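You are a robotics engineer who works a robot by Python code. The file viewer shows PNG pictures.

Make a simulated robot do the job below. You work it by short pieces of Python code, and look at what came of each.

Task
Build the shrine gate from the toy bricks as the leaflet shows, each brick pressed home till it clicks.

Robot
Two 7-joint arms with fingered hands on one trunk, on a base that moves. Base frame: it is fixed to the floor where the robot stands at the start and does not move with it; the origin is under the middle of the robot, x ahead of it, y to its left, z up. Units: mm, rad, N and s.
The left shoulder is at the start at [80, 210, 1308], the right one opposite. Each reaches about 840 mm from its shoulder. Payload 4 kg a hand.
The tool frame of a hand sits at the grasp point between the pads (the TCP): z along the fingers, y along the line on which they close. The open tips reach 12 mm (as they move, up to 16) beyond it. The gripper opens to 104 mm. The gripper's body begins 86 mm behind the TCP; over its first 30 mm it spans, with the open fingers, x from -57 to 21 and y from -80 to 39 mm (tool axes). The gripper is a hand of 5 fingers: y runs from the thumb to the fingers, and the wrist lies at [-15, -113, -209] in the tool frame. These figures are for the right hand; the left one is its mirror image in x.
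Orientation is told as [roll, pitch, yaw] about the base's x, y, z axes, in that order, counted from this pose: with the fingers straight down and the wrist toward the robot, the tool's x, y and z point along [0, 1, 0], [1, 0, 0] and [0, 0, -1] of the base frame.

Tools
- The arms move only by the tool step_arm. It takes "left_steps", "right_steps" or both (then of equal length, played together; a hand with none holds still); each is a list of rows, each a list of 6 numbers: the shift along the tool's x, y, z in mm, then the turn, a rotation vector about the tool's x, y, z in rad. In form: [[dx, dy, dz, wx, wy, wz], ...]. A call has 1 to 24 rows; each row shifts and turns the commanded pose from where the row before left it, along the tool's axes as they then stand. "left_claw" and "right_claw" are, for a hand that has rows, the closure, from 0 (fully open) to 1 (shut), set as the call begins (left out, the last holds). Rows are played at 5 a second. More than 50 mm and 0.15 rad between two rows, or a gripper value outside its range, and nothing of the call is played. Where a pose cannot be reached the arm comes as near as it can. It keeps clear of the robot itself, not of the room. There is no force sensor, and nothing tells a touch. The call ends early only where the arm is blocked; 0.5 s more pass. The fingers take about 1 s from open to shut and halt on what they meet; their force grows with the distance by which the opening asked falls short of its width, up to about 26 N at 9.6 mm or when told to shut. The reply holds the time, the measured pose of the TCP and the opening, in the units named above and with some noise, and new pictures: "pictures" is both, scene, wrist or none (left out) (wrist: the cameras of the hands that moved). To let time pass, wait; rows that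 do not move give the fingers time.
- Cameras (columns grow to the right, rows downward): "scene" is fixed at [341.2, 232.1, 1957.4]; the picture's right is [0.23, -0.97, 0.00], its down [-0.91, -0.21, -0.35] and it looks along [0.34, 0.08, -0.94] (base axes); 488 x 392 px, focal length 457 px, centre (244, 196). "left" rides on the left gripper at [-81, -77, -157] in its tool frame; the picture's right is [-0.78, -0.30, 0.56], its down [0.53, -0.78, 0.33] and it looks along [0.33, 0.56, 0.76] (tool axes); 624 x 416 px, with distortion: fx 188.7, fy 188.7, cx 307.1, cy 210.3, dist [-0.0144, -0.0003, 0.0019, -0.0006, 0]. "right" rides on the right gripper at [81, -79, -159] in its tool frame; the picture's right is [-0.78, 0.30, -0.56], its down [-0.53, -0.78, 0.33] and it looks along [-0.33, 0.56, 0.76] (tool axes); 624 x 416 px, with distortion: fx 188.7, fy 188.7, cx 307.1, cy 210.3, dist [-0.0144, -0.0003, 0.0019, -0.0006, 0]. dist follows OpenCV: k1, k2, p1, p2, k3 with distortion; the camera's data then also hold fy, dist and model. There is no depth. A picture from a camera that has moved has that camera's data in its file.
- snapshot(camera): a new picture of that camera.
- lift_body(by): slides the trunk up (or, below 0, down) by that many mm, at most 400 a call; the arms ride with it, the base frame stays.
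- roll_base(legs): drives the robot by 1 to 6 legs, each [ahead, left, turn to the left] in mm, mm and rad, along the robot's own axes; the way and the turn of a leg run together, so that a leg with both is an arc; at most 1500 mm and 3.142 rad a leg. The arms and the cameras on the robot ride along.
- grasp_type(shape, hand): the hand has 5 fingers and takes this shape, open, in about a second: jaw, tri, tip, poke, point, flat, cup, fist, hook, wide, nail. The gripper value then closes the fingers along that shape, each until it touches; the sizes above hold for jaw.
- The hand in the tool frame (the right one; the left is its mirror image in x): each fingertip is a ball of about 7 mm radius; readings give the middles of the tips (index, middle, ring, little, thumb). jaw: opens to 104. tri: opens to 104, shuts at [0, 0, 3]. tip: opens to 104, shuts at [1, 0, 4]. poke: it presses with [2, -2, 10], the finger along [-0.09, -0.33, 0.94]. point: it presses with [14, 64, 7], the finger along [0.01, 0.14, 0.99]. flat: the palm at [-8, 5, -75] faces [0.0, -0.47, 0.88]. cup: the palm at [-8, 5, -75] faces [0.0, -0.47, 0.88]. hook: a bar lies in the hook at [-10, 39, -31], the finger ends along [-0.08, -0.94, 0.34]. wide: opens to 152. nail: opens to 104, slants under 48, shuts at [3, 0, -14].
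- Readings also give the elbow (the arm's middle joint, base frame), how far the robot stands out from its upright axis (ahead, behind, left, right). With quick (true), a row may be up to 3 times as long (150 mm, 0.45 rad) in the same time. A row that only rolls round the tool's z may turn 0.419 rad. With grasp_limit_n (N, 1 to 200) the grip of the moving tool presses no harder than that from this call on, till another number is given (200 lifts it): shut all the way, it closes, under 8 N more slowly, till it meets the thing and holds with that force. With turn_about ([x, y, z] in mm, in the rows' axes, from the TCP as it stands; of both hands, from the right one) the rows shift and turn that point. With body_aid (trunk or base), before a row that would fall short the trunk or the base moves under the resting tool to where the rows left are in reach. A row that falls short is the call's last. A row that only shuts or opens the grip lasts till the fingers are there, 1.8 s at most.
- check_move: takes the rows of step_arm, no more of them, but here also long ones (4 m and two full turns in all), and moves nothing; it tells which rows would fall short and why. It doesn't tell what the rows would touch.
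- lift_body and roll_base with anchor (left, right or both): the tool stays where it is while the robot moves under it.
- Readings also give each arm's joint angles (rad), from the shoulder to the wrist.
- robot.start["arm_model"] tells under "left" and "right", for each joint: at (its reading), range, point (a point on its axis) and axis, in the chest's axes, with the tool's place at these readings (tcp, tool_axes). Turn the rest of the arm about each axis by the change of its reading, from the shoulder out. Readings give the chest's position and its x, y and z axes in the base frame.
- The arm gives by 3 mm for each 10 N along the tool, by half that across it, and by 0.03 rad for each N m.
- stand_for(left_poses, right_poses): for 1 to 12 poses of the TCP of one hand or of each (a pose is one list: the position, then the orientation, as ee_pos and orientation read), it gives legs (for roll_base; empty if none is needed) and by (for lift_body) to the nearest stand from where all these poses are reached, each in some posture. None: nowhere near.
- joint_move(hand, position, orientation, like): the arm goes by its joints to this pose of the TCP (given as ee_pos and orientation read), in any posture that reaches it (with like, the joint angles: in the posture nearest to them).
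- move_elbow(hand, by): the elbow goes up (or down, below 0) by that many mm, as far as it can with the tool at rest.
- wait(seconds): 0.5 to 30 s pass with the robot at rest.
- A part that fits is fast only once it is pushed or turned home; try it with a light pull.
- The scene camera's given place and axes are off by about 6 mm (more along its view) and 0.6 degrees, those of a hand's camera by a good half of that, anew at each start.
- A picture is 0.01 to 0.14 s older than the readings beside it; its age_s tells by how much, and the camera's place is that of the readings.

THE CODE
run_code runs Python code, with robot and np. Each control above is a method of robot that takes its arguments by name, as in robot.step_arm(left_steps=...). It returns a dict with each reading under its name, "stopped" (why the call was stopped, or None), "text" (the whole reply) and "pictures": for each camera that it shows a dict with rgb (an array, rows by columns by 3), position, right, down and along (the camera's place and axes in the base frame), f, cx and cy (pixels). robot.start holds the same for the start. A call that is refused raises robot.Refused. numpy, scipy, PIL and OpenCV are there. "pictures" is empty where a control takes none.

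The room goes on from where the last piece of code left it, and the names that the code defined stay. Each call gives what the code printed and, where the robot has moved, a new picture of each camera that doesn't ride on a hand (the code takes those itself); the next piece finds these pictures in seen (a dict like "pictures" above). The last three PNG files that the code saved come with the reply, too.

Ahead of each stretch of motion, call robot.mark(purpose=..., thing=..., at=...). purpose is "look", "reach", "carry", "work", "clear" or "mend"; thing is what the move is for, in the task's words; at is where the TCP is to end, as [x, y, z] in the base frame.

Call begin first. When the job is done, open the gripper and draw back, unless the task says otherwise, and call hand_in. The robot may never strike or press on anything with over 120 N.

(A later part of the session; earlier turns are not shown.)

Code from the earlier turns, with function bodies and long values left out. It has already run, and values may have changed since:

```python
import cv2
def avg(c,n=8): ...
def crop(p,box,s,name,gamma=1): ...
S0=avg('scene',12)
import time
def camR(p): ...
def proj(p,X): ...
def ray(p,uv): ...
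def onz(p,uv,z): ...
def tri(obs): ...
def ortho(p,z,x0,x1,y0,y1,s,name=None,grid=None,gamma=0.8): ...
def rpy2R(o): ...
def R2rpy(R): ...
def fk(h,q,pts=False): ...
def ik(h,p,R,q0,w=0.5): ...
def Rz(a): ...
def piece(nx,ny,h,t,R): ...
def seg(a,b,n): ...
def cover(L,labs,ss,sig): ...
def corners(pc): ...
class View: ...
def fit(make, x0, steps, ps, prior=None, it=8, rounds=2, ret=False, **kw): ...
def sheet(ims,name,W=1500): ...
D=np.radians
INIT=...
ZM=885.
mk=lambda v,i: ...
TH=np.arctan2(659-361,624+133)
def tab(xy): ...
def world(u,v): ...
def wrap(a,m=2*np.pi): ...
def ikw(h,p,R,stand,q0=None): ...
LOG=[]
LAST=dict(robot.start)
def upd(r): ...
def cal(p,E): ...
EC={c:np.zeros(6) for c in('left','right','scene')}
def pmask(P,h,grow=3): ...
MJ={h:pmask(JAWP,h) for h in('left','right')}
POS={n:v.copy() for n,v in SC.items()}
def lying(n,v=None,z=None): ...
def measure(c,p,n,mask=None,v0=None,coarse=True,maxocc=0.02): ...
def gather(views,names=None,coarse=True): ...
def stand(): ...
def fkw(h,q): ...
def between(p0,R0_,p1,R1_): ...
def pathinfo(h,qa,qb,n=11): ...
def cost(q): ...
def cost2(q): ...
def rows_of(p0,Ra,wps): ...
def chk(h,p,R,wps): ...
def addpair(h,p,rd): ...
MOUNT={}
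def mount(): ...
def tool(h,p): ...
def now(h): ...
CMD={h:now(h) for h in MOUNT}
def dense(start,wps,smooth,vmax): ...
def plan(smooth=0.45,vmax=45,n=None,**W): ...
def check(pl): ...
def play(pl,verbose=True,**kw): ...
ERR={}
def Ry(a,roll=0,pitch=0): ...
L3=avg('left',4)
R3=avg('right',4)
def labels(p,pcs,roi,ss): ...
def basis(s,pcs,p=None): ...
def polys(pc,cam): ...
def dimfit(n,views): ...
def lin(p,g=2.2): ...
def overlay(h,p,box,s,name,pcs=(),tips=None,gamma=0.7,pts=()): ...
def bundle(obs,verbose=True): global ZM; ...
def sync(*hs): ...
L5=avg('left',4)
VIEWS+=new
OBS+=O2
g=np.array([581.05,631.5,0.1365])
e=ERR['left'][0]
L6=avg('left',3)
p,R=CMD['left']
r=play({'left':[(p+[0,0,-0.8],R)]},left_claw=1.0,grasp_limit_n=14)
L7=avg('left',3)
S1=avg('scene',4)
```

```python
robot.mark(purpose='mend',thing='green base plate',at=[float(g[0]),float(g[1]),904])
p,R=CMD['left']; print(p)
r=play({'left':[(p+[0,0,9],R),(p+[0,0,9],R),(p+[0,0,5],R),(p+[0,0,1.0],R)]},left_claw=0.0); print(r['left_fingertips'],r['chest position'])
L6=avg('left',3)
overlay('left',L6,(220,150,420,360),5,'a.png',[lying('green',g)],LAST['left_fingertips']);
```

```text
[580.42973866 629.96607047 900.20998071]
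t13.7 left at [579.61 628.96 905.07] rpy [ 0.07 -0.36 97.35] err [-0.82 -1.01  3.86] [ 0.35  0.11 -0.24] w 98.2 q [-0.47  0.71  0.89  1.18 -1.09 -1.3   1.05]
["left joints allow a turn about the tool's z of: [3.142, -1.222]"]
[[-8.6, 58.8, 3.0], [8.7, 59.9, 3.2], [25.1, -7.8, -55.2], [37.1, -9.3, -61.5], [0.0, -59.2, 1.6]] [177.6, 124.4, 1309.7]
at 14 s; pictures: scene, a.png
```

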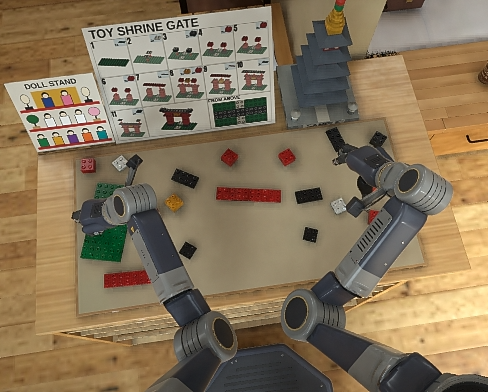

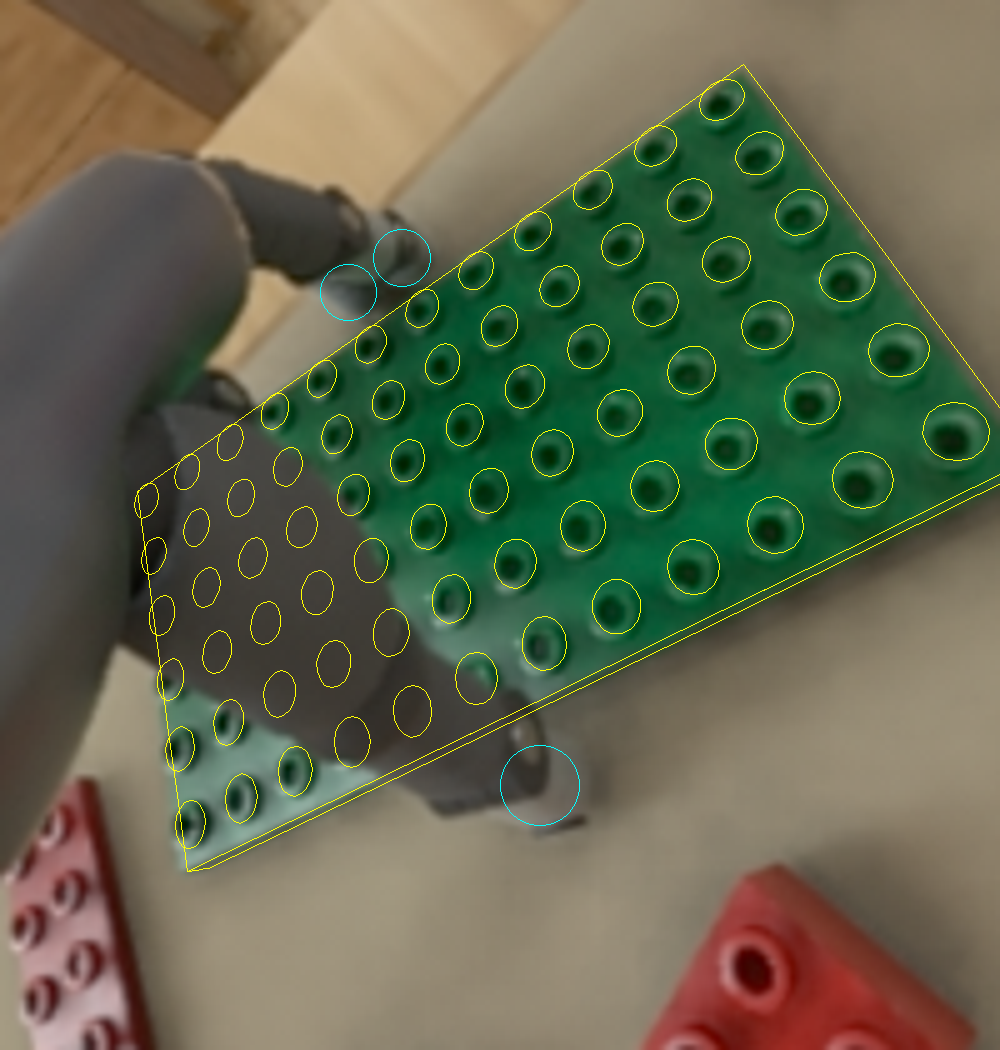

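```python
p,R=CMD['left']
r=play({'left':[(p,R)]},left_claw=1.0,grasp_limit_n=4); print(r['left_fingertips'],r['chest position'])
L7=avg('left',3)
overlay('left',L7,(220,150,420,360),5,'a.png',[lying('green',g)],LAST['left_fingertips']);
```

```text
t15.2 left at [580.66 630.33 911.87] rpy [-0.43 -0.51 97.48] err [ 0.23  0.36 10.66] [ 0.56 -0.36 -0.11] w 78.2 q [-0.46  0.72  0.89  1.18 -1.09 -1.31  1.05]
["left joints allow a turn about the tool's z of: [3.142, -1.222]"]
[[-8.6, 47.8, 3.5], [8.9, 50.5, 4.0], [25.1, -7.8, -55.2], [37.1, -9.3, -61.5], [1.5, -44.7, 2.6]] [175.8, 122.7, 1308.4]
at 15 s; pictures: scene, a.png
```

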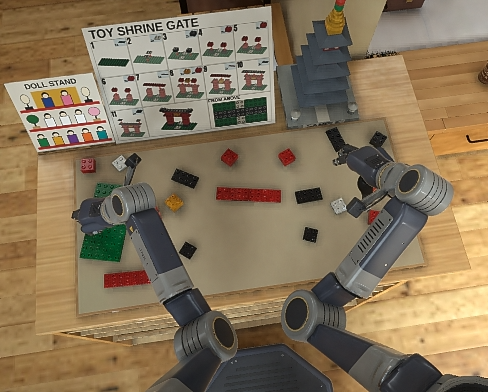

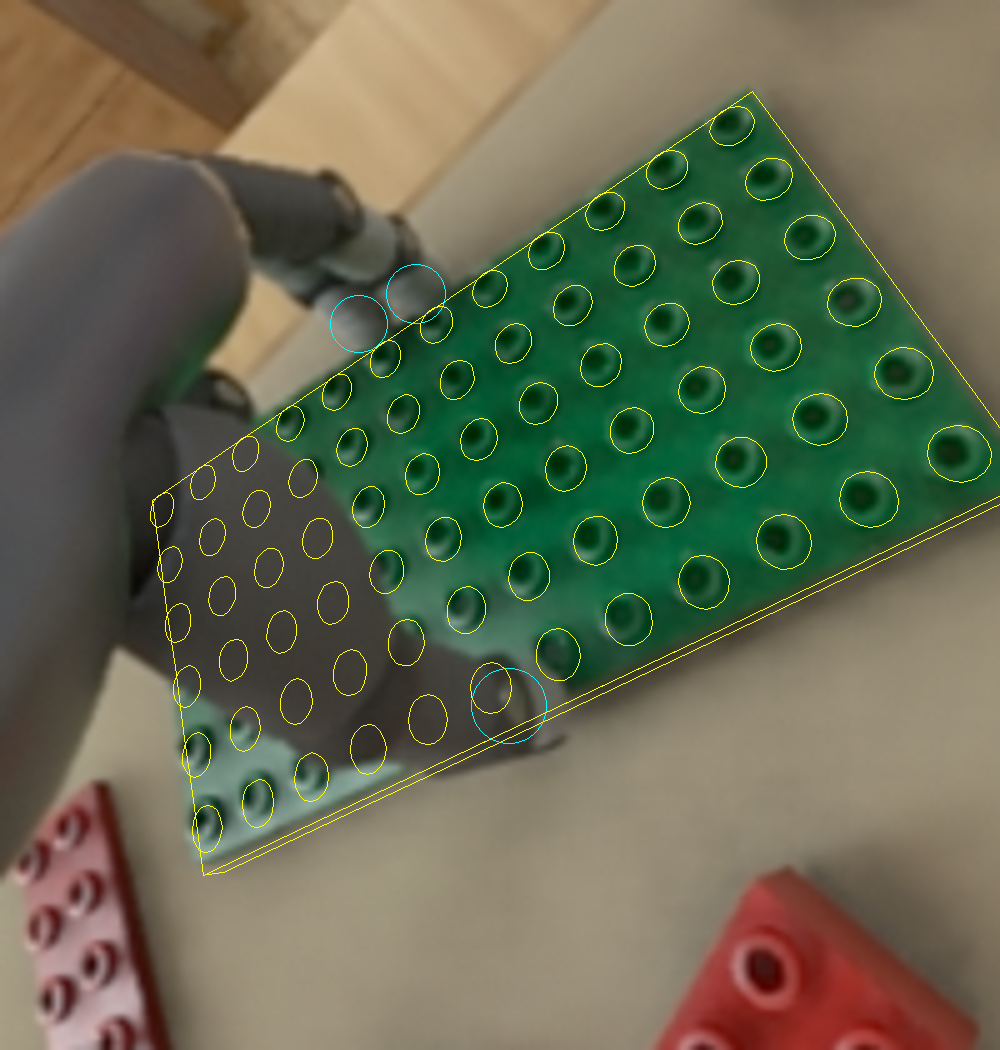

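```python
ZM0=ZM
def bestyaw(h,n,st,z=903):
    v=POS[n]; k=4 if INIT[n][0]==2 else 2; out=[]
    sh=np.array(st[:2])+Rz(st[2])[:2,:2]@[78,210 if h=='left' else -210]; a0=np.arctan2(*(v[:2]-sh)[::-1])
    for i in range(k):
        y=v[2]+np.pi/2+i*2*np.pi/k
        if abs(wrap(y-a0))>(1.0 if k==4 else 1.7): continue
        q,e,m=ikw(h,[v[0],v[1],z],Ry(y),st); out.append((m-e,wrap(y-TH),q))
    return max(out,key=lambda t:t[0])
gy=POS['green'][2]; GA=np.array([np.cos(gy),np.sin(gy)])
def evalstand(u,v,hd,z,hand=lambda n:'right',hs=('right',)):
    st=(*world(u,v),TH+D(hd),z); res={}
    for n in POS:
        if n=='green': continue
        res[n]=bestyaw(hand(n),n,st)
    for h in hs:
        for s in(-80,80):
            for zz in (910,1080):
                xy=POS['green'][:2]+s*GA; q,e,m=ikw(h,[*xy,zz],Ry(gy+np.pi/2),st); res['site',h,s,zz]=(m-e,0,q)
    return res
t0=time.time()
for a in [(-335,150,20,1290),(-335,130,35,1290),(-335,100,45,1290),(-335,150,35,1250)]:
    res=evalstand(*a); w=sorted(res.items(),key=lambda t:t[1][0])[:6]; print(a,[(k,round(float(v[0]),2),round(np.degrees(v[1]))) for k,v in w])
print(time.time()-t0)
```

```text
(-335, 150, 20, 1290) [('red1', -7.98, -3), ('beam1', 0.38, -2), (('site', 'right', -80, 1080), 0.46, 0), ('k22', 0.5, -22), (('site', 'right', 80, 1080), 0.52, 0), ('red7', 0.59, -18)]
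(-335, 130, 35, 1290) [('beam1', 0.33, -2), (('site', 'right', -80, 1080), 0.36, 0), (('site', 'right', 80, 1080), 0.4, 0), ('k22', 0.44, -22), ('k21', 0.49, 52), ('red7', 0.51, -18)]
(-335, 100, 45, 1290) [('beam1', 0.3, -2), ('k22', 0.41, -22), ('k21', 0.44, 52), (('site', 'right', -80, 1080), 0.44, 0), (('site', 'right', 80, 1080), 0.51, 0), ('k42', 0.54, 3)]
(-335, 150, 35, 1250) [('beam1', 0.23, -2), (('site', 'right', -80, 1080), 0.26, 0), ('red7', 0.37, -18), ('k22', 0.38, -22), ('k21', 0.39, 52), ('k42', 0.41, 3)]
60.087748289108276
at 15 s; pictures: none, as the robot has not moved
```

```python
a=(-335,140,30,1308); res=evalstand(*a)
for k,v in res.items(): print(k,round(float(v[0]),2),round(np.degrees(v[1])),v[2].round(2))
st=(*world(a[0],a[1]),TH+D(a[2]),a[3])
for u,v,z,y in [(120,620,940,-30),(150,580,950,-20),(150,600,950,0),(200,560,950,-10)]:
    q,e,m=ikw('left',[*world(u,v),z],Ry(TH+D(y)),st)
    Rt=Ry(TH+D(y)); Rc=Rt@MOUNT['left'][1].T; pc=np.r_[world(u,v),z]-Rc@MOUNT['left'][0]
    cam=dict(L3); cam['position']=pc; cam['right'],cam['down'],cam['along']=Rc.T
    print((u,v,z,y),round(e,1),round(m,2),'cam',tab(pc).round(),pc[2].round(),[proj(cam,[*(POS['green'][:2]+s*GA),zz]).round().tolist() for s in(-90,90) for zz in(900,1040)])
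print('table left edge',[tab(onz(cal(S0,EC['scene']),uv,890)).round() for uv in [(36,333),(38,160),(470,270),(403,55)]])
```

```text
white1 0.83 36 [ 0.04  0.75  0.03  0.87  0.09 -0.99 -0.19]
white2 0.63 -73 [ 0.23  0.19  0.79  1.72 -0.57 -1.36  0.73]
blkB1 0.82 -44 [ 0.83  0.87  0.81  0.86 -0.5  -0.9  -0.14]
blkB2 0.8 -79 [ 0.74  0.36  0.78  1.55 -0.49 -1.2   0.37]
red1 0.3 -3 [-0.24  1.06  0.11  0.34 -0.63 -0.97  0.98]
red2 0.77 18 [ 0.01  0.19 -0.1   1.66 -0.17 -1.23  0.3 ]
red3 0.71 18 [-0.3   0.    0.04  1.85 -0.29 -1.28  0.47]
red4 0.66 -45 [ 0.04  0.51  0.39  1.28 -0.69 -1.34  0.9 ]
red5 0.69 -67 [ 0.14  0.58  0.7   1.27 -0.87 -1.31  0.92]
red6 0.87 -66 [ 0.6   0.51  0.8   1.4  -0.55 -1.13  0.3 ]
red7 0.59 -18 [ 0.88  0.3   0.83  1.63  0.27 -1.41 -0.88]
red8 0.71 -86 [ 0.35  0.2   1.07  1.75 -0.52 -1.29  0.56]
gold 0.77 37 [ 0.26  0.21 -0.05  1.64  0.22 -1.24 -0.35]
beam1 0.41 -2 [-0.78  0.07  0.13  1.78 -0.61 -1.6   1.12]
beam2 0.75 -11 [-0.01  0.05  0.56  1.82 -0.13 -1.22  0.16]
k41 0.61 -31 [-0.17  0.45  0.28  1.35 -0.65 -1.4   0.94]
k42 0.65 3 [ 0.7   0.17  0.49  1.71  0.34 -1.36 -0.71]
k43 0.84 -76 [ 0.53  0.84  0.72  0.87 -1.01 -1.13  0.9 ]
k21 0.58 52 [-0.23 -0.17  0.44  1.99  0.41 -1.28 -0.56]
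k22 0.5 -22 [ 0.52 -0.3   0.5   2.06  0.18 -1.15 -0.06]
('site', 'right', -80, 910) 0.74 0 [ 0.07  0.37 -0.35  1.48  0.45 -1.27 -0.52]
('site', 'right', -80, 1080) 0.47 0 [ 0.41  0.88 -0.86  1.68  0.83 -1.53 -0.05]
('site', 'right', 80, 910) 0.8 0 [ 0.25  0.74 -0.35  0.94  0.7  -1.2  -0.85]
('site', 'right', 80, 1080) 0.48 0 [ 0.34  1.01 -0.49  1.16  0.84 -1.52 -0.56]
(120, 620, 940, -30) 0.0 0.68 cam [ 12. 588.] 1097.0 [[445.0, 61.0], [439.0, -136.0], [348.0, 51.0], [303.0, -57.0]]
(150, 580, 950, -20) 0.0 0.78 cam [ 49. 530.] 1107.0 [[497.0, 105.0], [551.0, -126.0], [384.0, 60.0], [348.0, -68.0]]
(150, 600, 950, 0) 0.0 0.83 cam [ 72. 518.] 1107.0 [[621.0, 135.0], [-1004.0, 1117.0], [487.0, 28.0], [509.0, -187.0]]
(200, 560, 950, -10) 0.0 0.74 cam [109. 493.] 1107.0 [[594.0, 170.0], [400.0, 167.0], [441.0, 68.0], [434.0, -110.0]]
table left edge [array([-31., 505.]), array([399., 506.]), array([ -31., -499.]), array([ 580., -502.])]
at 15 s; pictures: none, as the robot has not moved
```

```python
p,R=CMD['left']
robot.mark(purpose='clear',thing='green base plate',at=[float(p[0]),float(p[1]),990])
r=play({'left':[(p+[0,0,z],R) for z in (10,14,35,65,85,90)]},left_claw=0.0,grasp_limit_n=200)
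L8=avg('left',3)
x,y,th=LAST['robot x, y, heading']; d=Rz(-th)[:2,:2]@(world(-335,140)-[x,y]); dth=TH+D(30)-th
Vm=np.array([[np.sin(dth),-(1-np.cos(dth))],[1-np.cos(dth),np.sin(dth)]])/dth; al=np.linalg.solve(Vm,d); print(al,dth)
for s in np.linspace(0,1,6):
    t=dth*s+1e-9; Vs=np.array([[np.sin(t),-(1-np.cos(t))],[1-np.cos(t),np.sin(t)]])/dth
    c=np.array([x,y])+Rz(th)[:2,:2]@(Vs@al); st=(*c,th+t,1308)
    q,e,m=ikw('right',CMD['right'][0],CMD['right'][1],st); print(tab(c).round(),round(e,1),round(m,2),q.round(2),'left at',tab(c+Rz(t)[:2,:2]@(p[:2]-[x,y])).round())
```

```text
t17.3 left at [578.48 631.17 992.6 ] rpy [ 0.01  0.07 97.37] err [-1.94  1.2   1.39] [-0.07  0.   -0.22] w 103.1 q [-0.46  0.82  0.84  1.33 -1.12 -1.48  0.88]
["left joints allow a turn about the tool's z of: [3.491, -1.571]"]
[ 58.81800218 126.09952256] 0.5306270061873117
[-359.    5.] 0.0 0.33 [ 0.52  0.62 -0.45  1.77  0.47 -1.68 -0.15] left at [206. 332.]
[-349.   30.] 0.0 0.39 [ 1.05  0.69 -0.84  1.86  0.7  -1.61 -0.06] left at [179. 416.]
[-341.   57.] 0.0 0.25 [ 1.09  0.55 -0.54  1.91  0.64 -1.76 -0.3 ] left at [143. 496.]
[-336.   84.] 0.0 0.17 [ 1.22  0.52 -0.37  1.91  0.66 -1.84 -0.46] left at [ 99. 572.]
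[-334.  112.] 0.0 0.12 [ 1.4   0.54 -0.28  1.86  0.71 -1.89 -0.6 ] left at [ 47. 643.]
[-335.  140.] 0.0 0.04 [ 1.45  0.57 -0.06  1.77  0.67 -1.96 -0.78] left at [-13. 709.]
at 17 s; pictures: scene
```

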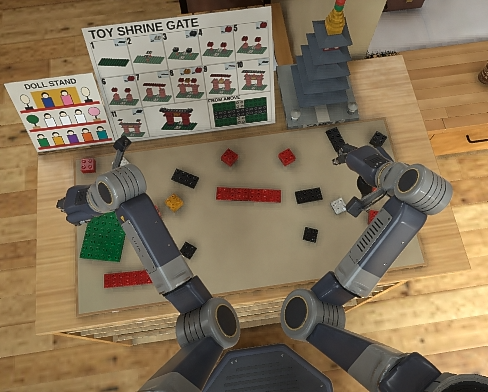

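```python
w1=POS['white1']
robot.mark(purpose='reach',thing='white plate',at=[float(w1[0]),float(w1[1]),905])
r=upd(robot.roll_base(legs=[[float(al[0]),float(al[1]),float(dth)]])); print(r['text']); print(tab(r['robot x, y, heading']))
L9=avg('left',3); R9=avg('right',4); S2=avg('scene',6)
addpair('left',L9,r); addpair('right',R9,r); mount(); sync()
crop(L9,(0,0,624,416),2,'a.png',0.8); crop(R9,(0,0,624,416),2,'b.png',0.8)
```

```text
time: 19.7
left_ee_pos: [241.5, 898.4, 992.0]
left_orientation: [-0.001, 0.001, 2.232]
left_grip_width: 103.1
left_shape: tri
left_fingertips: [[-9.5, 57.9, 4.2], [8.2, 58.9, 4.7], [25.1, -7.8, -55.2], [37.1, -9.3, -61.5], [-0.6, -60.7, 2.1]]
left_joint angles: [-0.463, 0.817, 0.836, 1.33, -1.114, -1.477, 0.878]
left_elbow: [231.4, 524.2, 1092.1]
right_ee_pos: [652.5, 521.5, 1059.5]
right_orientation: [0.003, 0.002, 1.195]
right_grip_width: 102.2
right_shape: tri
right_fingertips: [[7.6, 57.9, 2.8], [-9.0, 59.5, 3.7], [-25.2, -7.0, -55.9], [-36.4, -9.6, -62.2], [0.5, -59.8, 2.1]]
right_joint angles: [-0.529, 0.819, 0.998, 1.799, -0.232, -1.777, -0.871]
right_elbow: [377.0, 397.2, 1094.9]
trunk travel left (down, up): [-684.0, 156.0]
robot x, y, heading: [151.3, 256.2, 0.899]
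stands out: [599.0, 270.0, 408.0, 330.0]
chest position: [152.2, 259.1, 1309.3]
chest axes: [[0.6223, 0.7828, -0.003], [-0.7828, 0.6223, -0.0008], [0.0013, 0.0028, 1.0]]
[-329.84997772  141.34769965]
at 20 s; pictures: scene, a.png, b.png
```

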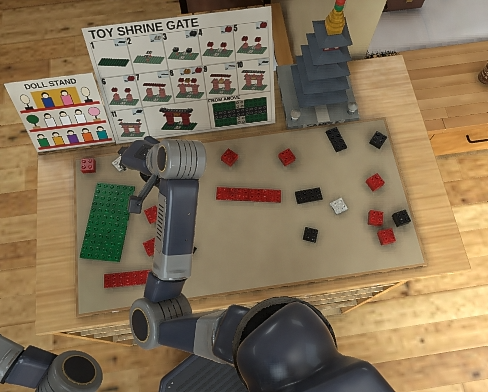

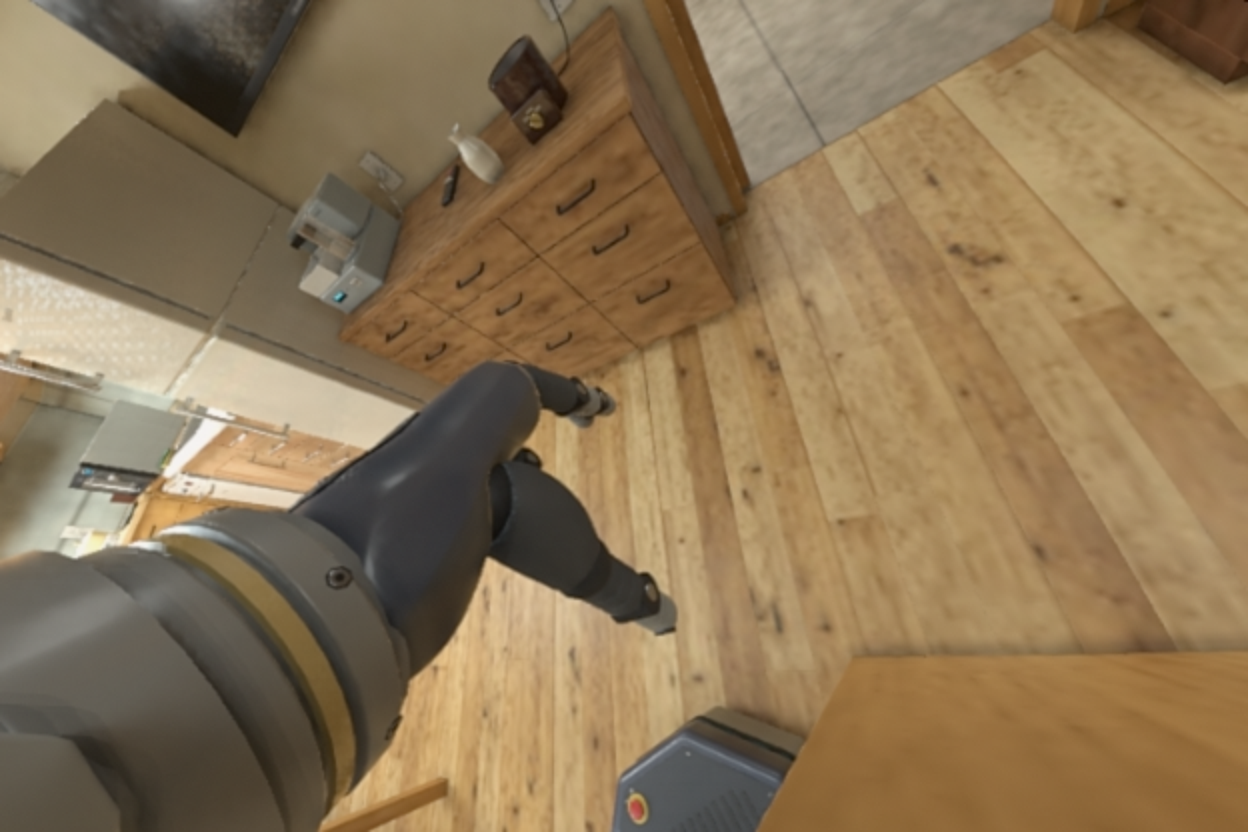

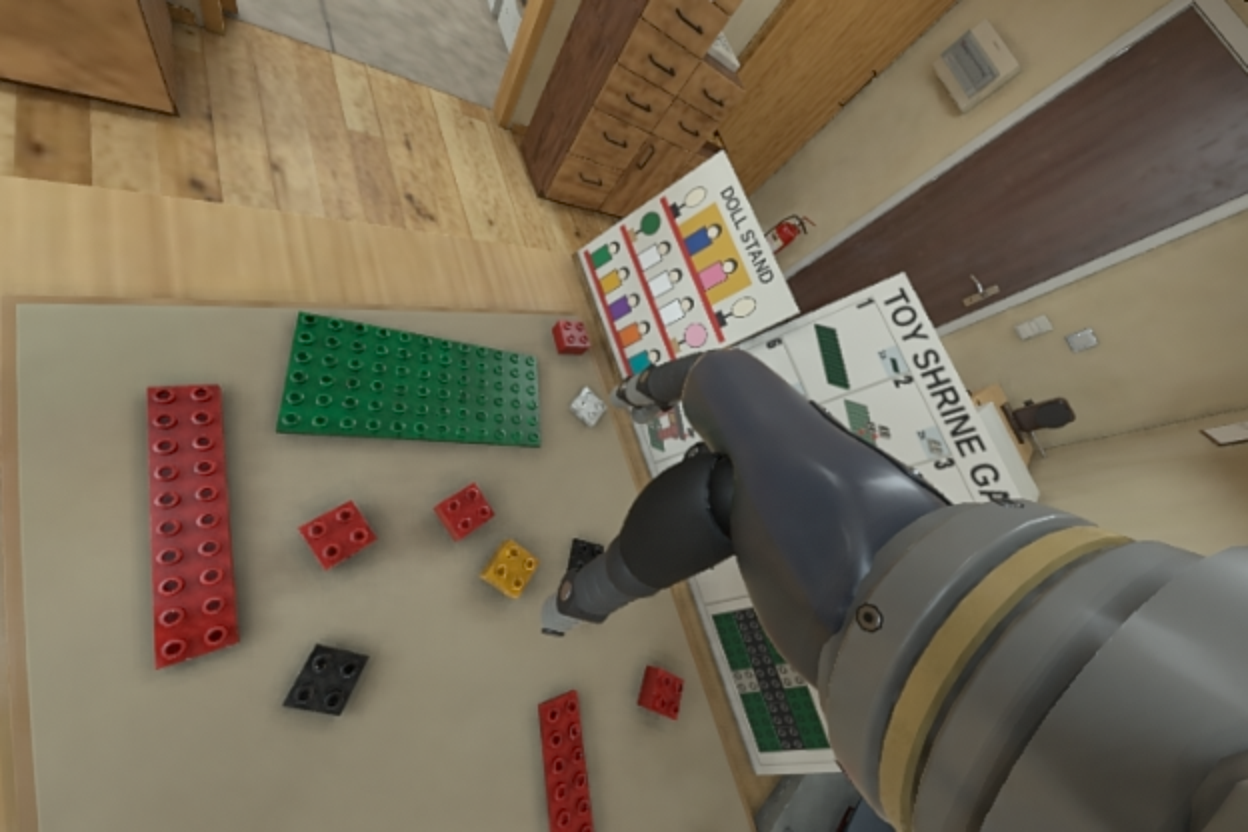

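```python
qr=cal(R9,EC['right']); ql=cal(L9,EC['left'])
for uv in [(88,57),(0,39)]: print('floor',tab(onz(qr,uv,0)).round())
print('left cam',tab(ql['position']),ql['position'][2])
for z in (890,800,700,600): print(z,[tab(onz(ql,uv,z)).round() for uv in [(427,329),(624,326),(380,415)]])
new=[('right',lin(R9,1.5),MJ['right'])]; VIEWS+=new
O2=gather(new,names=[n for n in POS if n!='green'],coarse=False)
OBS+=O2; bundle(OBS)
og=measure('right',new[0][1],'green',MJ['right'],coarse=False); print(og['v'],POS['green'])
```

```text
floor [ -72. 1635.]
floor [-380. 1632.]
left cam [ 95.28861027 653.4211501 ] 1153.3794810724721
890 [array([ 69., 619.]), array([203., 620.]), array([  2., 541.])]
800 [array([ 59., 608.]), array([239., 609.]), array([-30., 502.])]
700 [array([ 49., 595.]), array([280., 597.]), array([-65., 459.])]
600 [array([ 39., 582.]), array([321., 584.]), array([-100.,  416.])]
left [ 1.45 -3.36 -7.67] [-0.23 -0.23 -0.12] sd [0.61 0.48 0.85] [0.04 0.04 0.03]
right [2.57 1.42 0.71] [-0.02  0.12  0.07] sd [0.62 0.55 0.82] [0.05 0.05 0.03]
scene [-2.81  1.12  1.69] [-0.07 -0.14 -0.15] sd [3.   3.56 1.14] [0.18 0.15 0.04]
ZM 892.28 +- 0.98
s21:0.10 l13:0.15 r14:0.21 l15:0.16[('white1', 0.8)] r13:0.34[('k21', 0.8)] l6:0.21 r11:0.18 l4:0.11 r7:0.17
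[580.48391912 633.69797903   0.12772721] [580.92044022 631.195557     0.13570316]
at 20 s; pictures: none, as the robot has not moved
```

```python
G=og['v'].copy()
def camof(h,p,R):
    Rc=R@MOUNT[h][1].T; cam={k:v for k,v in (L3 if h=='left' else R3).items() if k!='rgb'}
    cam['position']=np.array(p)-Rc@MOUNT[h][0]; cam['right'],cam['down'],cam['along']=Rc.T; return cam
GA=np.array([np.cos(G[2]),np.sin(G[2])]); GB=np.array([-GA[1],GA[0]])
SP=np.array([[*(G[:2]+s*GA+b*GB),zz] for s,b,zz in [(-96,48,895),(96,48,895),(-96,-48,895),(96,-48,895),(-96,0,1060),(96,0,1060),(0,0,960),(-48,0,900),(48,0,900)]])
DM=cv2.distanceTransform((~MJ['left']).astype(np.uint8),cv2.DIST_L2,3)
out=[]
for u in (60,100,140,180):
  for v in (540,580,620):
    for z in (900,930,960):
      for y in (-30,-45,-60,-75):
        for pit in (0,-0.25,-0.5):
            R=Ry(TH+D(y),0,pit); p=np.r_[world(u,v),z]; cam=camof('left',p,R); uv=proj(cam,SP)
            H=np.array([[0,70,12],[0,-70,12],[58,40,-50],[-20,70,-30]])@R.T+p; vt=np.array([tab(x)[1] for x in H])
            if vt.min()<490 or ((vt<530)&(H[:,2]<915)).any(): continue
            if uv.min()<15 or uv[:,0].max()>608 or uv[:,1].max()>400: continue
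            dm=DM[uv[:,1].astype(int),uv[:,0].astype(int)].min()
            if dm<5: continue
            out.append((np.linalg.norm(cam['position']-SP[6])+.5*(cam['position'][2]-960),u,v,z,y,pit,dm,tab(cam['position']).round(),cam['position'][2].round()))
out.sort(key=lambda t:t[0])
for o in out[:14]:
    q,e,m=ikw('left',[*world(o[1],o[2]),o[3]],Ry(TH+D(o[4]),0,o[5]),stand()); print(o,round(e,1),round(m,2))
```

```text
(np.float64(377.2818863015678), 140, 540, 960, -30, -0.5, np.float32(46.35962), array([-25., 542.]), np.float64(1060.0)) 0.0 0.81
(np.float64(377.4368427083505), 180, 540, 960, -45, -0.5, np.float32(28.558708), array([ 21., 584.]), np.float64(1060.0)) 0.0 0.45
(np.float64(379.46843325651474), 140, 540, 930, -45, -0.5, np.float32(17.800901), array([-19., 584.]), np.float64(1030.0)) 0.0 0.6
(np.float64(384.6341780546441), 100, 540, 930, -30, -0.5, np.float32(38.88111), array([-65., 542.]), np.float64(1030.0)) 0.0 0.78
(np.float64(387.56620661444293), 100, 540, 900, -45, -0.5, np.float32(14.2337), array([-59., 584.]), np.float64(1000.0)) 0.0 0.63
(np.float64(401.8374459259905), 140, 540, 960, -45, -0.5, np.float32(16.2701), array([-19., 584.]), np.float64(1060.0)) 0.0 0.64
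(np.float64(406.8964780827233), 100, 540, 960, -30, -0.5, np.float32(36.809612), array([-65., 542.]), np.float64(1060.0)) 0.0 0.72
(np.float64(407.0681121633367), 100, 540, 930, -45, -0.5, np.float32(10.1258), array([-59., 584.]), np.float64(1030.0)) 0.0 0.59
(np.float64(411.9792584235902), 180, 580, 930, -60, -0.5, np.float32(14.2337), array([ 38., 664.]), np.float64(1030.0)) 36.6 0.0
(np.float64(412.432696648888), 140, 580, 900, -60, -0.5, np.float32(8.2158), array([ -2., 664.]), np.float64(1000.0)) 27.2 0.0
(np.float64(416.715679222884), 60, 540, 930, -30, -0.5, np.float32(33.403908), array([-105.,  542.]), np.float64(1030.0)) 0.0 0.66
(np.float64(417.5955431942673), 60, 540, 900, -45, -0.5, np.float32(7.8015), array([-99., 584.]), np.float64(1000.0)) 0.0 0.62
(np.float64(428.9004081167643), 100, 540, 960, -45, -0.5, np.float32(6.4322), array([-59., 584.]), np.float64(1060.0)) 0.0 0.55
(np.float64(431.20961670292525), 140, 580, 960, -45, -0.5, np.float32(29.836708), array([-19., 624.]), np.float64(1060.0)) 0.0 0.48
at 20 s; pictures: none, as the robot has not moved
```

```python
ZT=894.7   # mat height as the fingertips found it
w1=POS['white1']; print(w1,np.degrees(w1[2]))
pl=plan(right=[([w1[0],w1[1],ZT+50],Ry(w1[2]))],left=[([*world(70,640),990],Ry(TH+D(25),0,-0.25)),([*world(160,545),950],Ry(TH+D(-42),0,-0.5))])
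print(len(pl['right']),check(pl))
```

```text
[733.73972312 652.33905257   1.00013707] 57.30363314837785
22 every row is in reach
left fingertips at the last pose, as now bent (base frame): [[505.0, 785.0, 976.0], [512.0, 800.0, 977.0], [437.0, 846.0, 997.0], [437.0, 859.0, 1001.0], [411.0, 829.0, 922.0]]
right fingertips at the last pose, as now bent (base frame): [[758.0, 705.0, 942.0], [773.0, 697.0, 941.0], [751.0, 633.0, 1001.0], [759.0, 625.0, 1006.0], [701.0, 601.0, 942.0]]
at 20 s; pictures: scene
```

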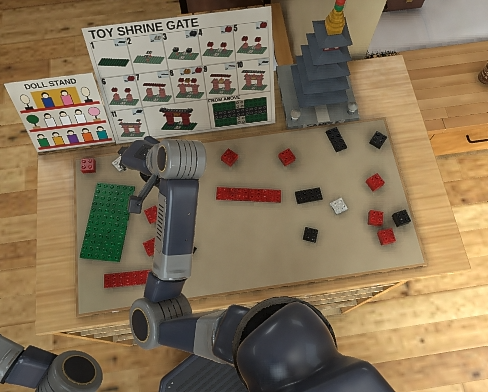

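```python
robot.mark(purpose='reach',thing='white plate',at=[float(w1[0]),float(w1[1]),900])
r=upd(robot.grasp_type(shape='nail',hand='right')); print(r['right_fingertips'],r['right_grip_width'])
r=play(pl,right_claw=0.59); print(r['right_fingertips'],r['left_elbow'],r['right_elbow'])
La=avg('left',4); Ra=avg('right',4)
overlay('right',Ra,(0,0,624,416),2.2,'a.png',[lying('white1'),lying('green',G)],r['right_fingertips']); overlay('left',La,(0,0,624,416),2.2,'b.png',[lying('white1'),lying('green',G)]);
```

```text
[[-0.1, 57.3, 3.1], [-8.9, -3.9, -45.1], [-25.2, -7.0, -55.9], [-36.4, -9.6, -62.2], [0.5, -59.8, 2.1]] 101.9
t25.5 right at [734.55 651.47 945.1 ] rpy [ 0.17 -0.1  57.53] err [ 0.81 -0.87  0.4 ] [0.18 0.09 0.23] w 43.2 q [-0.38  0.92  0.96  1.02 -0.37 -1.08 -0.58]
t25.5 left at [459.28 810.83 953.2 ] rpy [ -0.14 -28.5  -20.37] err [ 0.04 -0.4   3.2 ] [-0.07  0.18  0.07] w 103.1 q [-0.01  0.85  0.55  0.68  0.74 -1.54 -1.68]
["left joints allow a turn about the tool's z of: [0.349, -3.491]", "right joints allow a turn about the tool's z of: [1.571, -1.047]"]
[[1.4, 28.8, -13.7], [-8.8, -3.9, -46.6], [-24.6, -6.5, -54.5], [-36.6, -8.5, -61.9], [1.1, -29.5, -14.8]] [177.3, 608.4, 1097.8] [413.8, 412.4, 1115.5]
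at 25 s; pictures: scene, a.png, b.png
```

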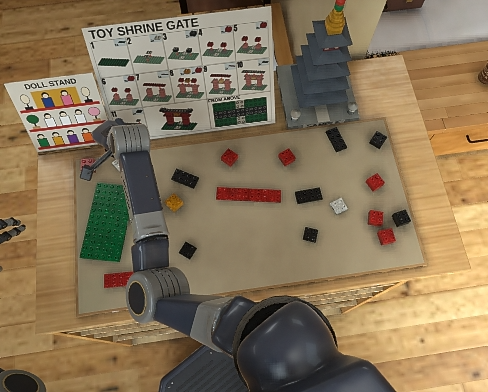

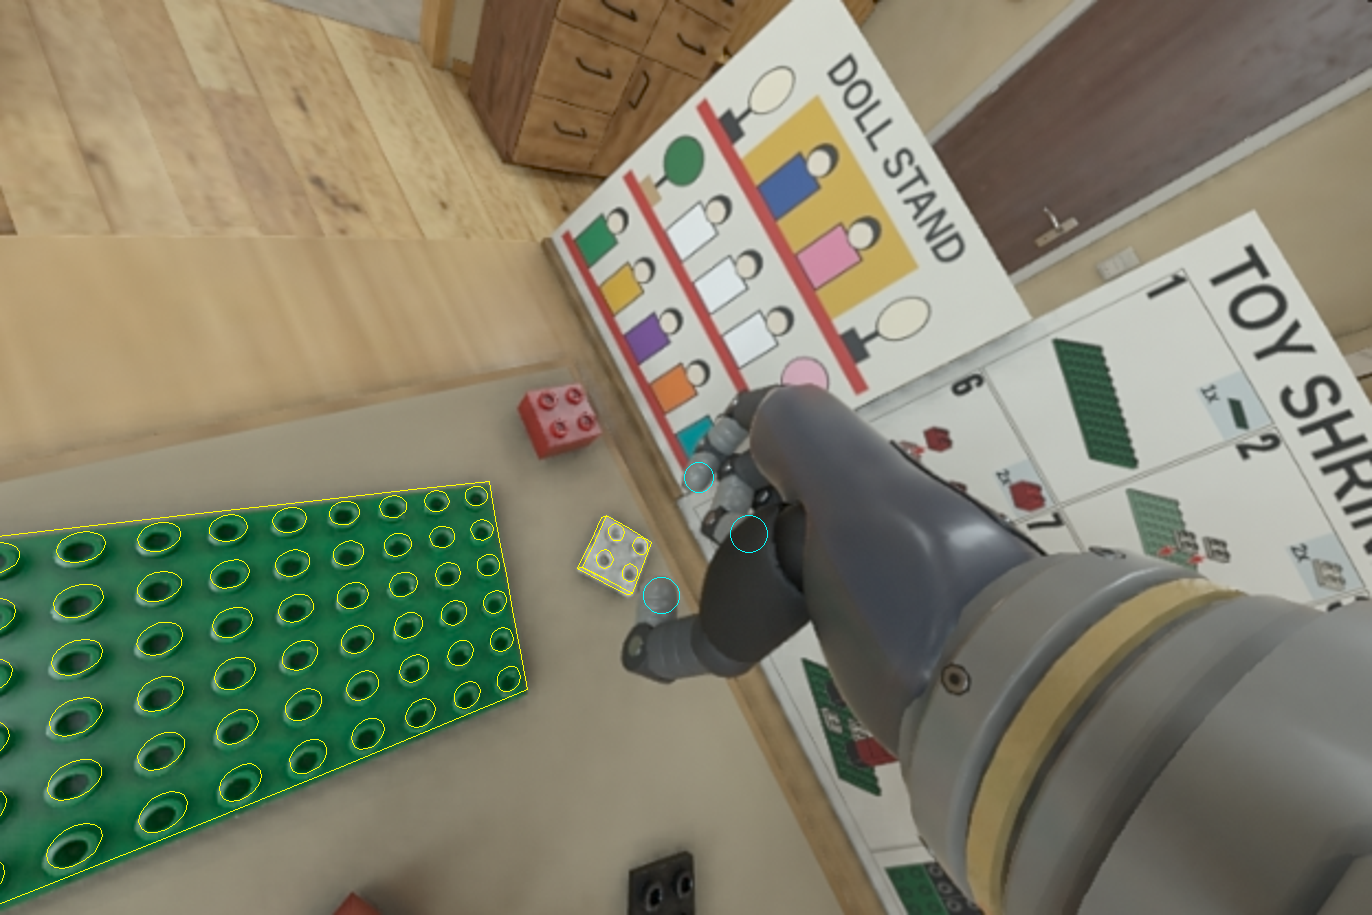

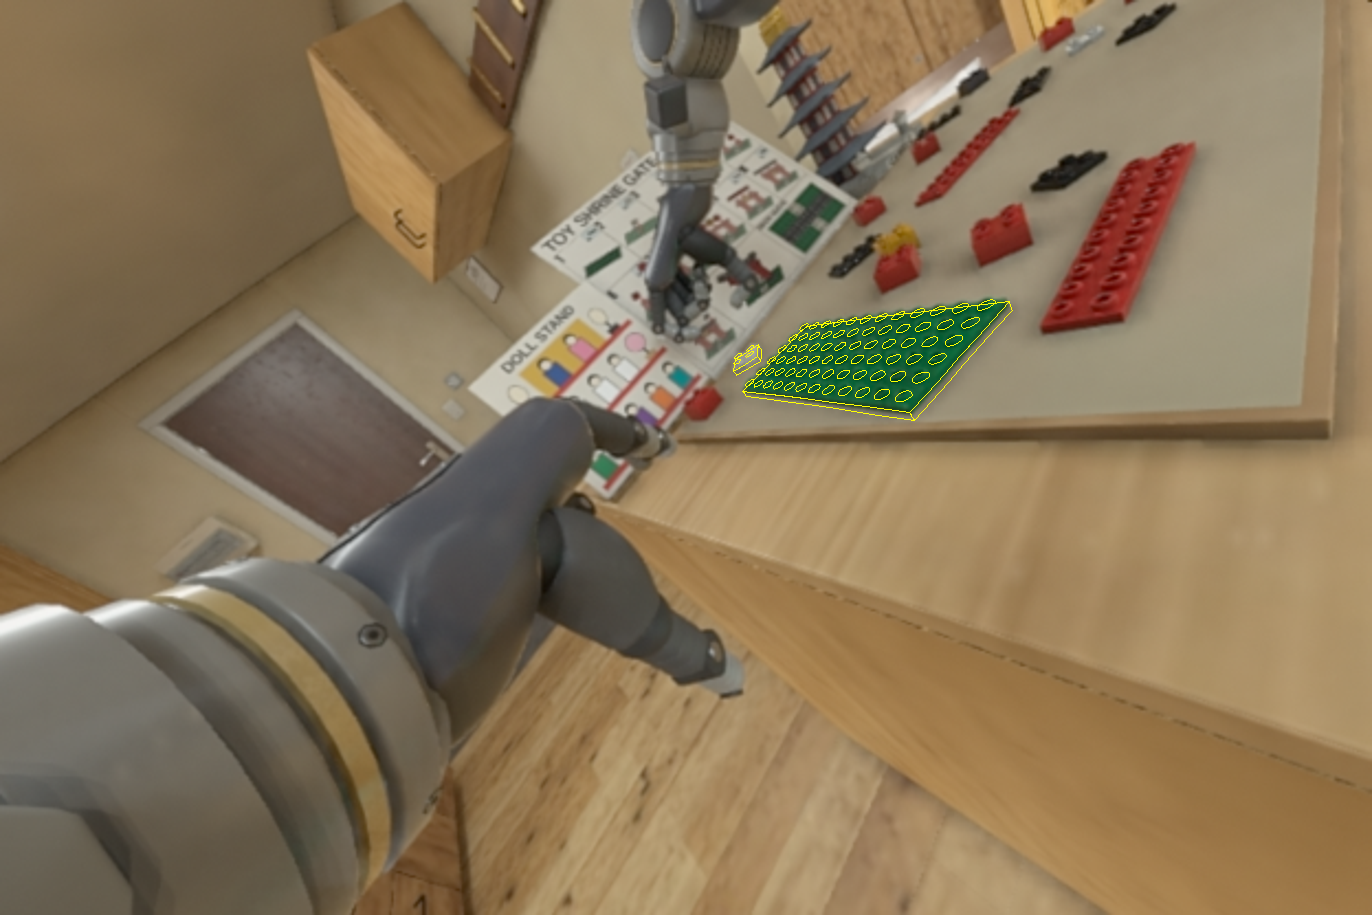

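```python
NAILP=[(280,292),(286,262),(292,240),(305,230),(306,208),(335,175),(375,172),(470,248),(510,245),(624,270),(624,416),(420,416),(405,335),(368,285),(345,312),(300,314)]
MN=pmask(NAILP,'right',2)
INIT['green1']=INIT['green']; POS['green1']=G.copy()
og=measure('right',lin(R9,1.5),'green1',MJ['right'],coarse=False)
O2=[og]+gather([('right',lin(Ra,1.5),MN)],names=['white1','red1'],coarse=False)+gather([('left',lin(La,1.5),MJ['left'])],names=['green1','red3','k21','beam1','beam2','k42','k22','red5','red4'],coarse=False)
O2.append(measure('scene',lin(S2,1.5),'green1',None,coarse=False))
OBS+=[o for o in O2 if o]; bundle(OBS); print(POS['green1'],POS['white1'],[(o['n'],o['c'],o['v'].round(3)) for o in O2 if o and o['n'] in('green1','white1')])
overlay('right',Ra,(250,170,380,320),7,'a.png',[],r['right_fingertips']); crop(La,(270,80,370,180),10,'b.png',0.7)
sheet([o['im'] for o in O2 if o],'c.png')
```

```text
left [  0.15  -3.85 -10.5 ] [-0.16 -0.26 -0.11] sd [0.6  0.48 0.53] [0.03 0.03 0.03]
right [ 4.37  1.11 -1.94] [0.01 0.18 0.11] sd [0.49 0.53 0.63] [0.04 0.05 0.03]
scene [-3.32  0.55 -1.71] [-0.04 -0.09 -0.12] sd [2.87 3.51 0.91] [0.18 0.14 0.04]
ZM 895.56 +- 0.79
s22:0.12 l13:0.13 r14:0.21 l15:0.15[('white1', 0.9)] r13:0.40[('red2', 0.8), ('red3', 0.8), ('k21', 0.9)] l6:0.17 r11:0.21 l4:0.04 r8:0.13 r1:0.16 l8:0.43[('green1', 1.7), ('red5', 1.2)]
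[580.72575197 633.03417967   0.12699766] [734.0343887  651.750062     1.00013707] [('green1', 'right', array([580.479, 633.7  ,   0.128])), ('green1', 'left', array([577.838, 635.026,   0.125])), ('green1', 'scene', array([580.542, 633.137,   0.125]))]
at 25 s; pictures: a.png, b.png, c.png
```

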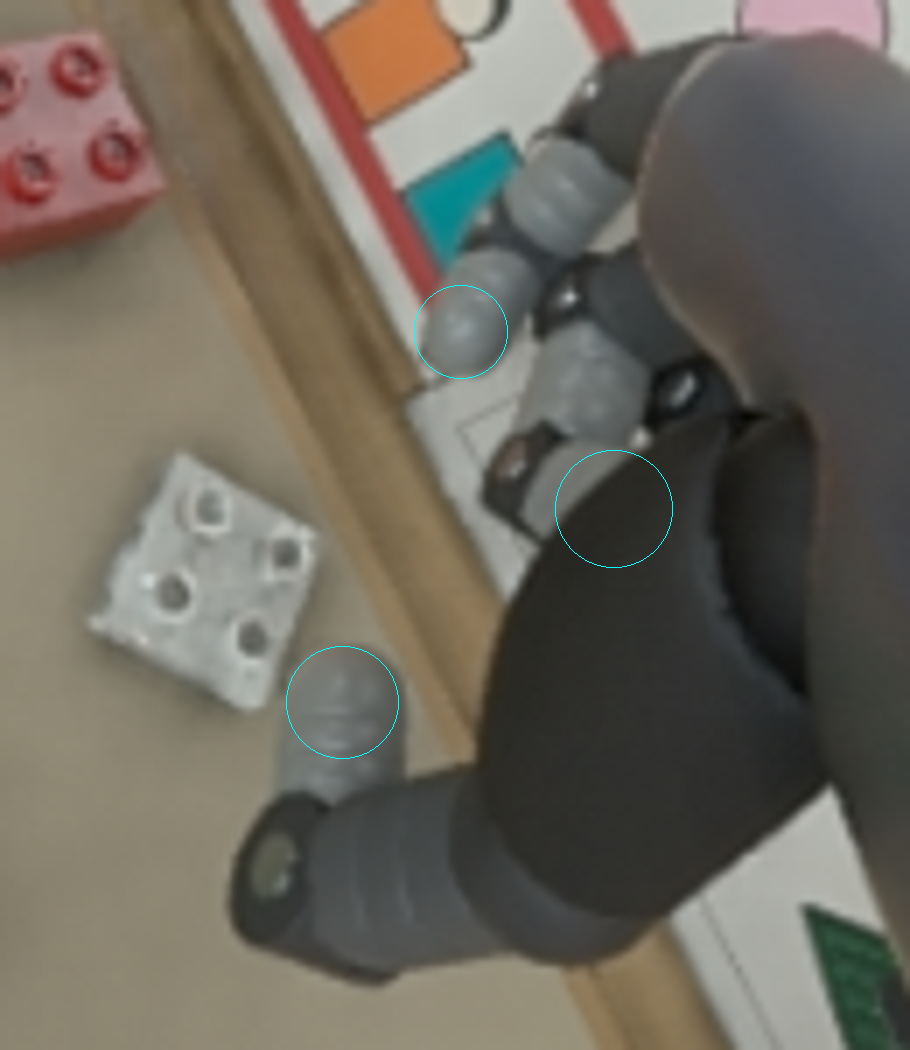

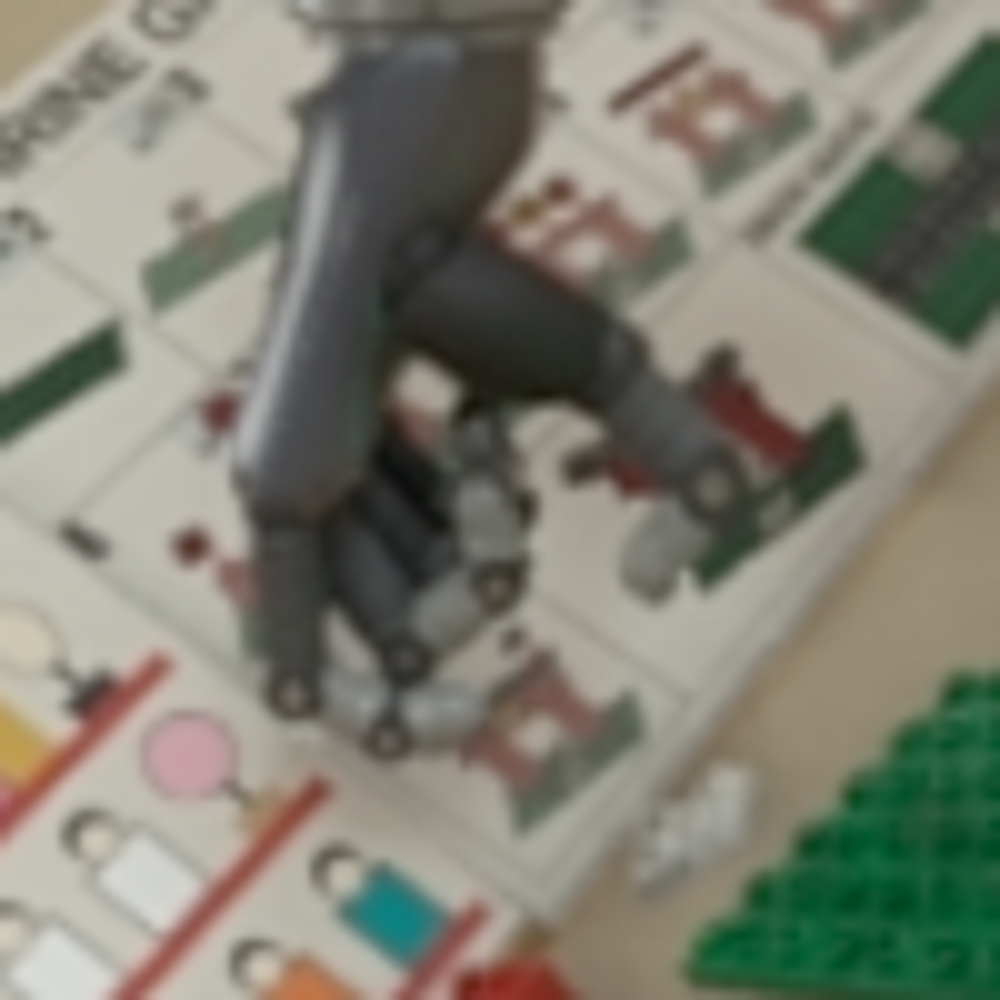

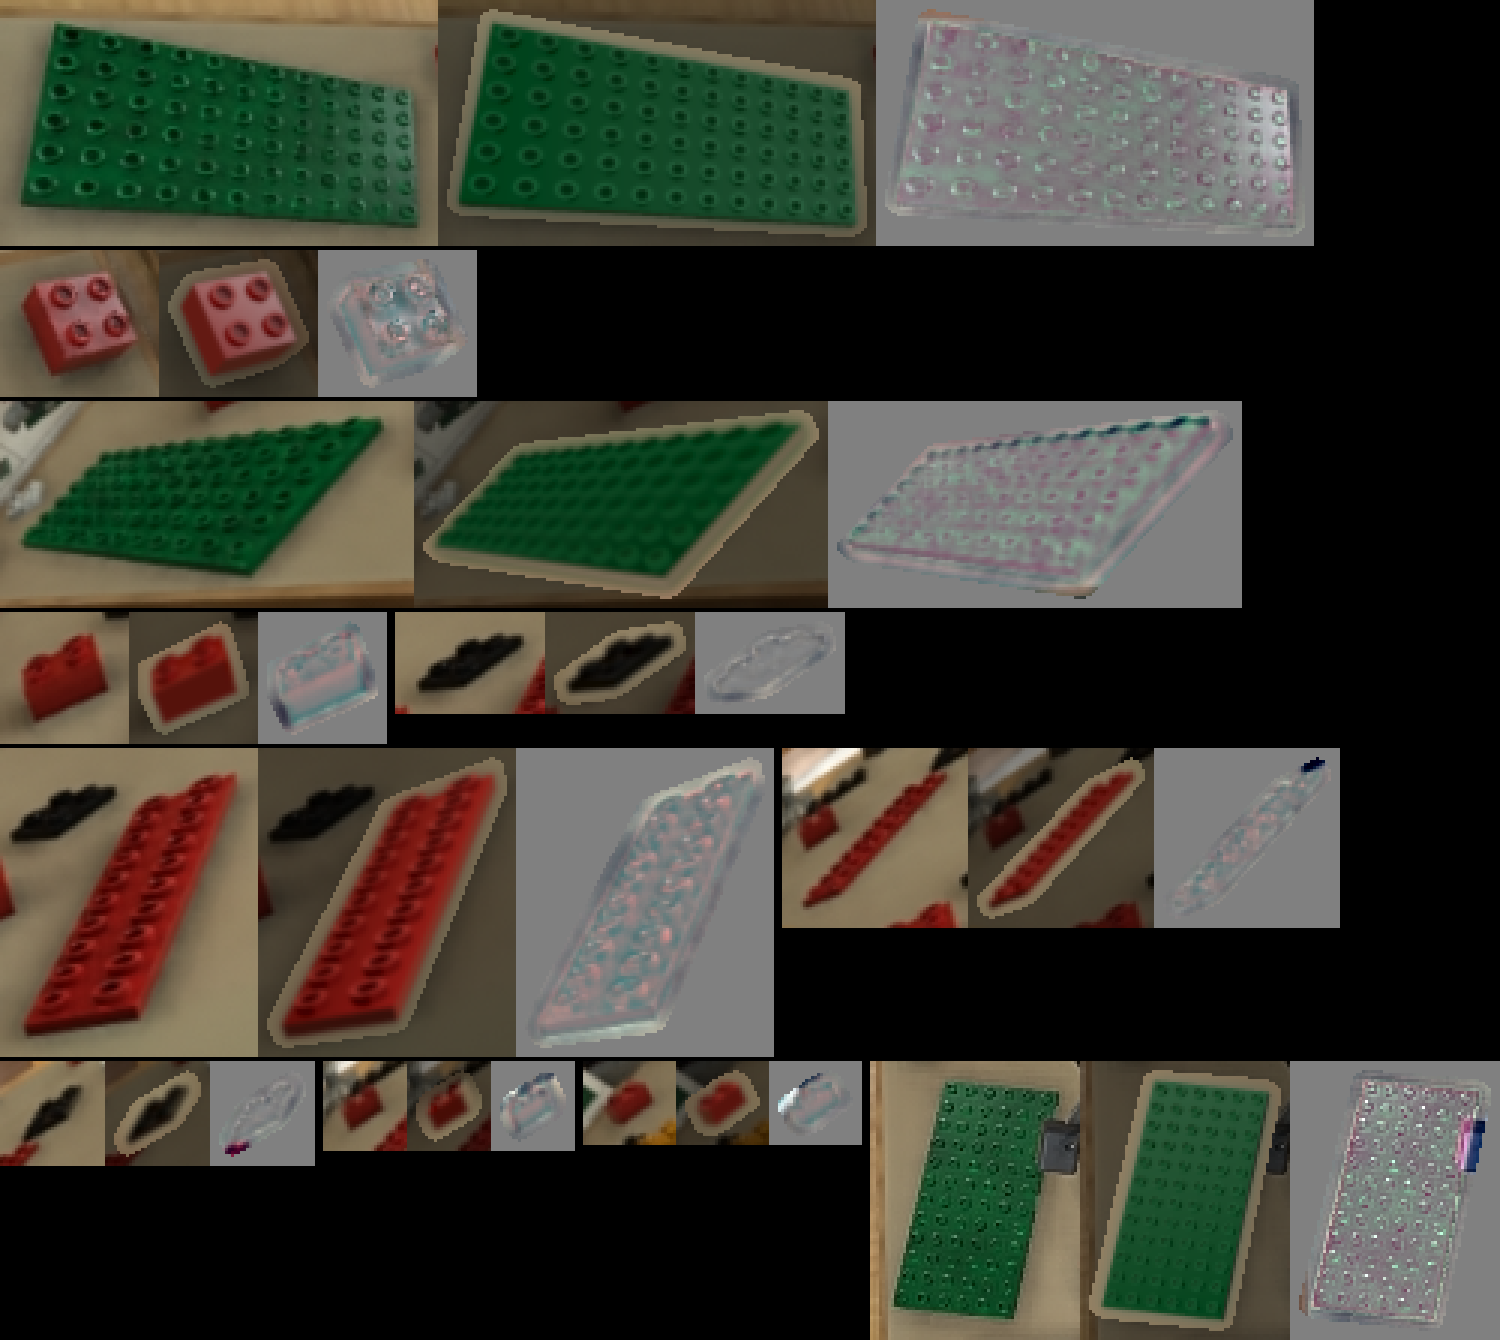

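```python
ZOBS=[(894.9,0.6)]
OBS=[o for o in OBS if not(o['c']=='left' and o['p']['position'][0]==La['position'][0])]
OBS+=gather([('left',lin(La,1.5),MJ['left'])],names=['green1','red3','k21','beam1','beam2'],coarse=True); bundle(OBS)
o=measure('right',lin(Ra,1.5),'white1',MN,coarse=False,maxocc=.3); print(o['v'],POS['white1'],POS['green1']); w1=o['v']
R=Ry(w1[2]); e=ERR['right'][0]
tp=np.array([w1[0],w1[1],ZT-9])-R@[1.25,-0.35,0]-[e[0],e[1],0]
r=play(plan(right=[(tp+[0,0,14],R,25),(tp,R,8)],smooth=0.3)); print(r['right_fingertips'],r['chest position'])
Rb=avg('right',3); Lb=avg('left',3)
overlay('right',Rb,(250,170,380,320),7,'a.png',[lying('white1',w1)],r['right_fingertips']); crop(Lb,(290,110,380,200),10,'b.png',0.7)
```

```text
left [  0.26  -3.4  -10.39] [-0.13 -0.24 -0.11] sd [0.48 0.41 0.43] [0.03 0.03 0.03]
right [ 4.08  1.45 -1.95] [0.02 0.21 0.13] sd [0.42 0.46 0.5 ] [0.04 0.05 0.03]
scene [-4.02  1.23 -1.38] [-0.01 -0.04 -0.11] sd [2.85 3.51 0.79] [0.18 0.14 0.04]
ZM 895.41 +- 0.59
s22:0.10 l13:0.12 r14:0.23 l15:0.14[('white1', 0.9)] r13:0.42[('red2', 0.8), ('red3', 0.8), ('k21', 0.9)] l6:0.18 r11:0.16 l4:0.02 r8:0.12[('red1', 0.7)] r1:0.21 l5:0.24
[733.21607683 651.11303867   1.00258113] [733.96286836 651.44036508   1.00013707] [580.87261951 632.4693229    0.12669825]
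t26.9 right at [733.97 651.59 889.  ] rpy [ 0.06 -0.21 57.49] err [ 0.32 -0.01  3.3 ] [ 0.21 -0.06  0.04] w 43.7 q [-0.35  0.87  0.99  0.89 -0.35 -0.92 -0.6 ]
["right joints allow a turn about the tool's z of: [1.396, -0.873]"]
[[1.4, 28.8, -13.7], [-8.8, -3.9, -46.6], [-24.6, -6.5, -54.5], [-36.5, -8.2, -62.4], [1.1, -29.5, -14.8]] [152.3, 257.2, 1308.3]
at 27 s; pictures: scene, a.png, b.png
```

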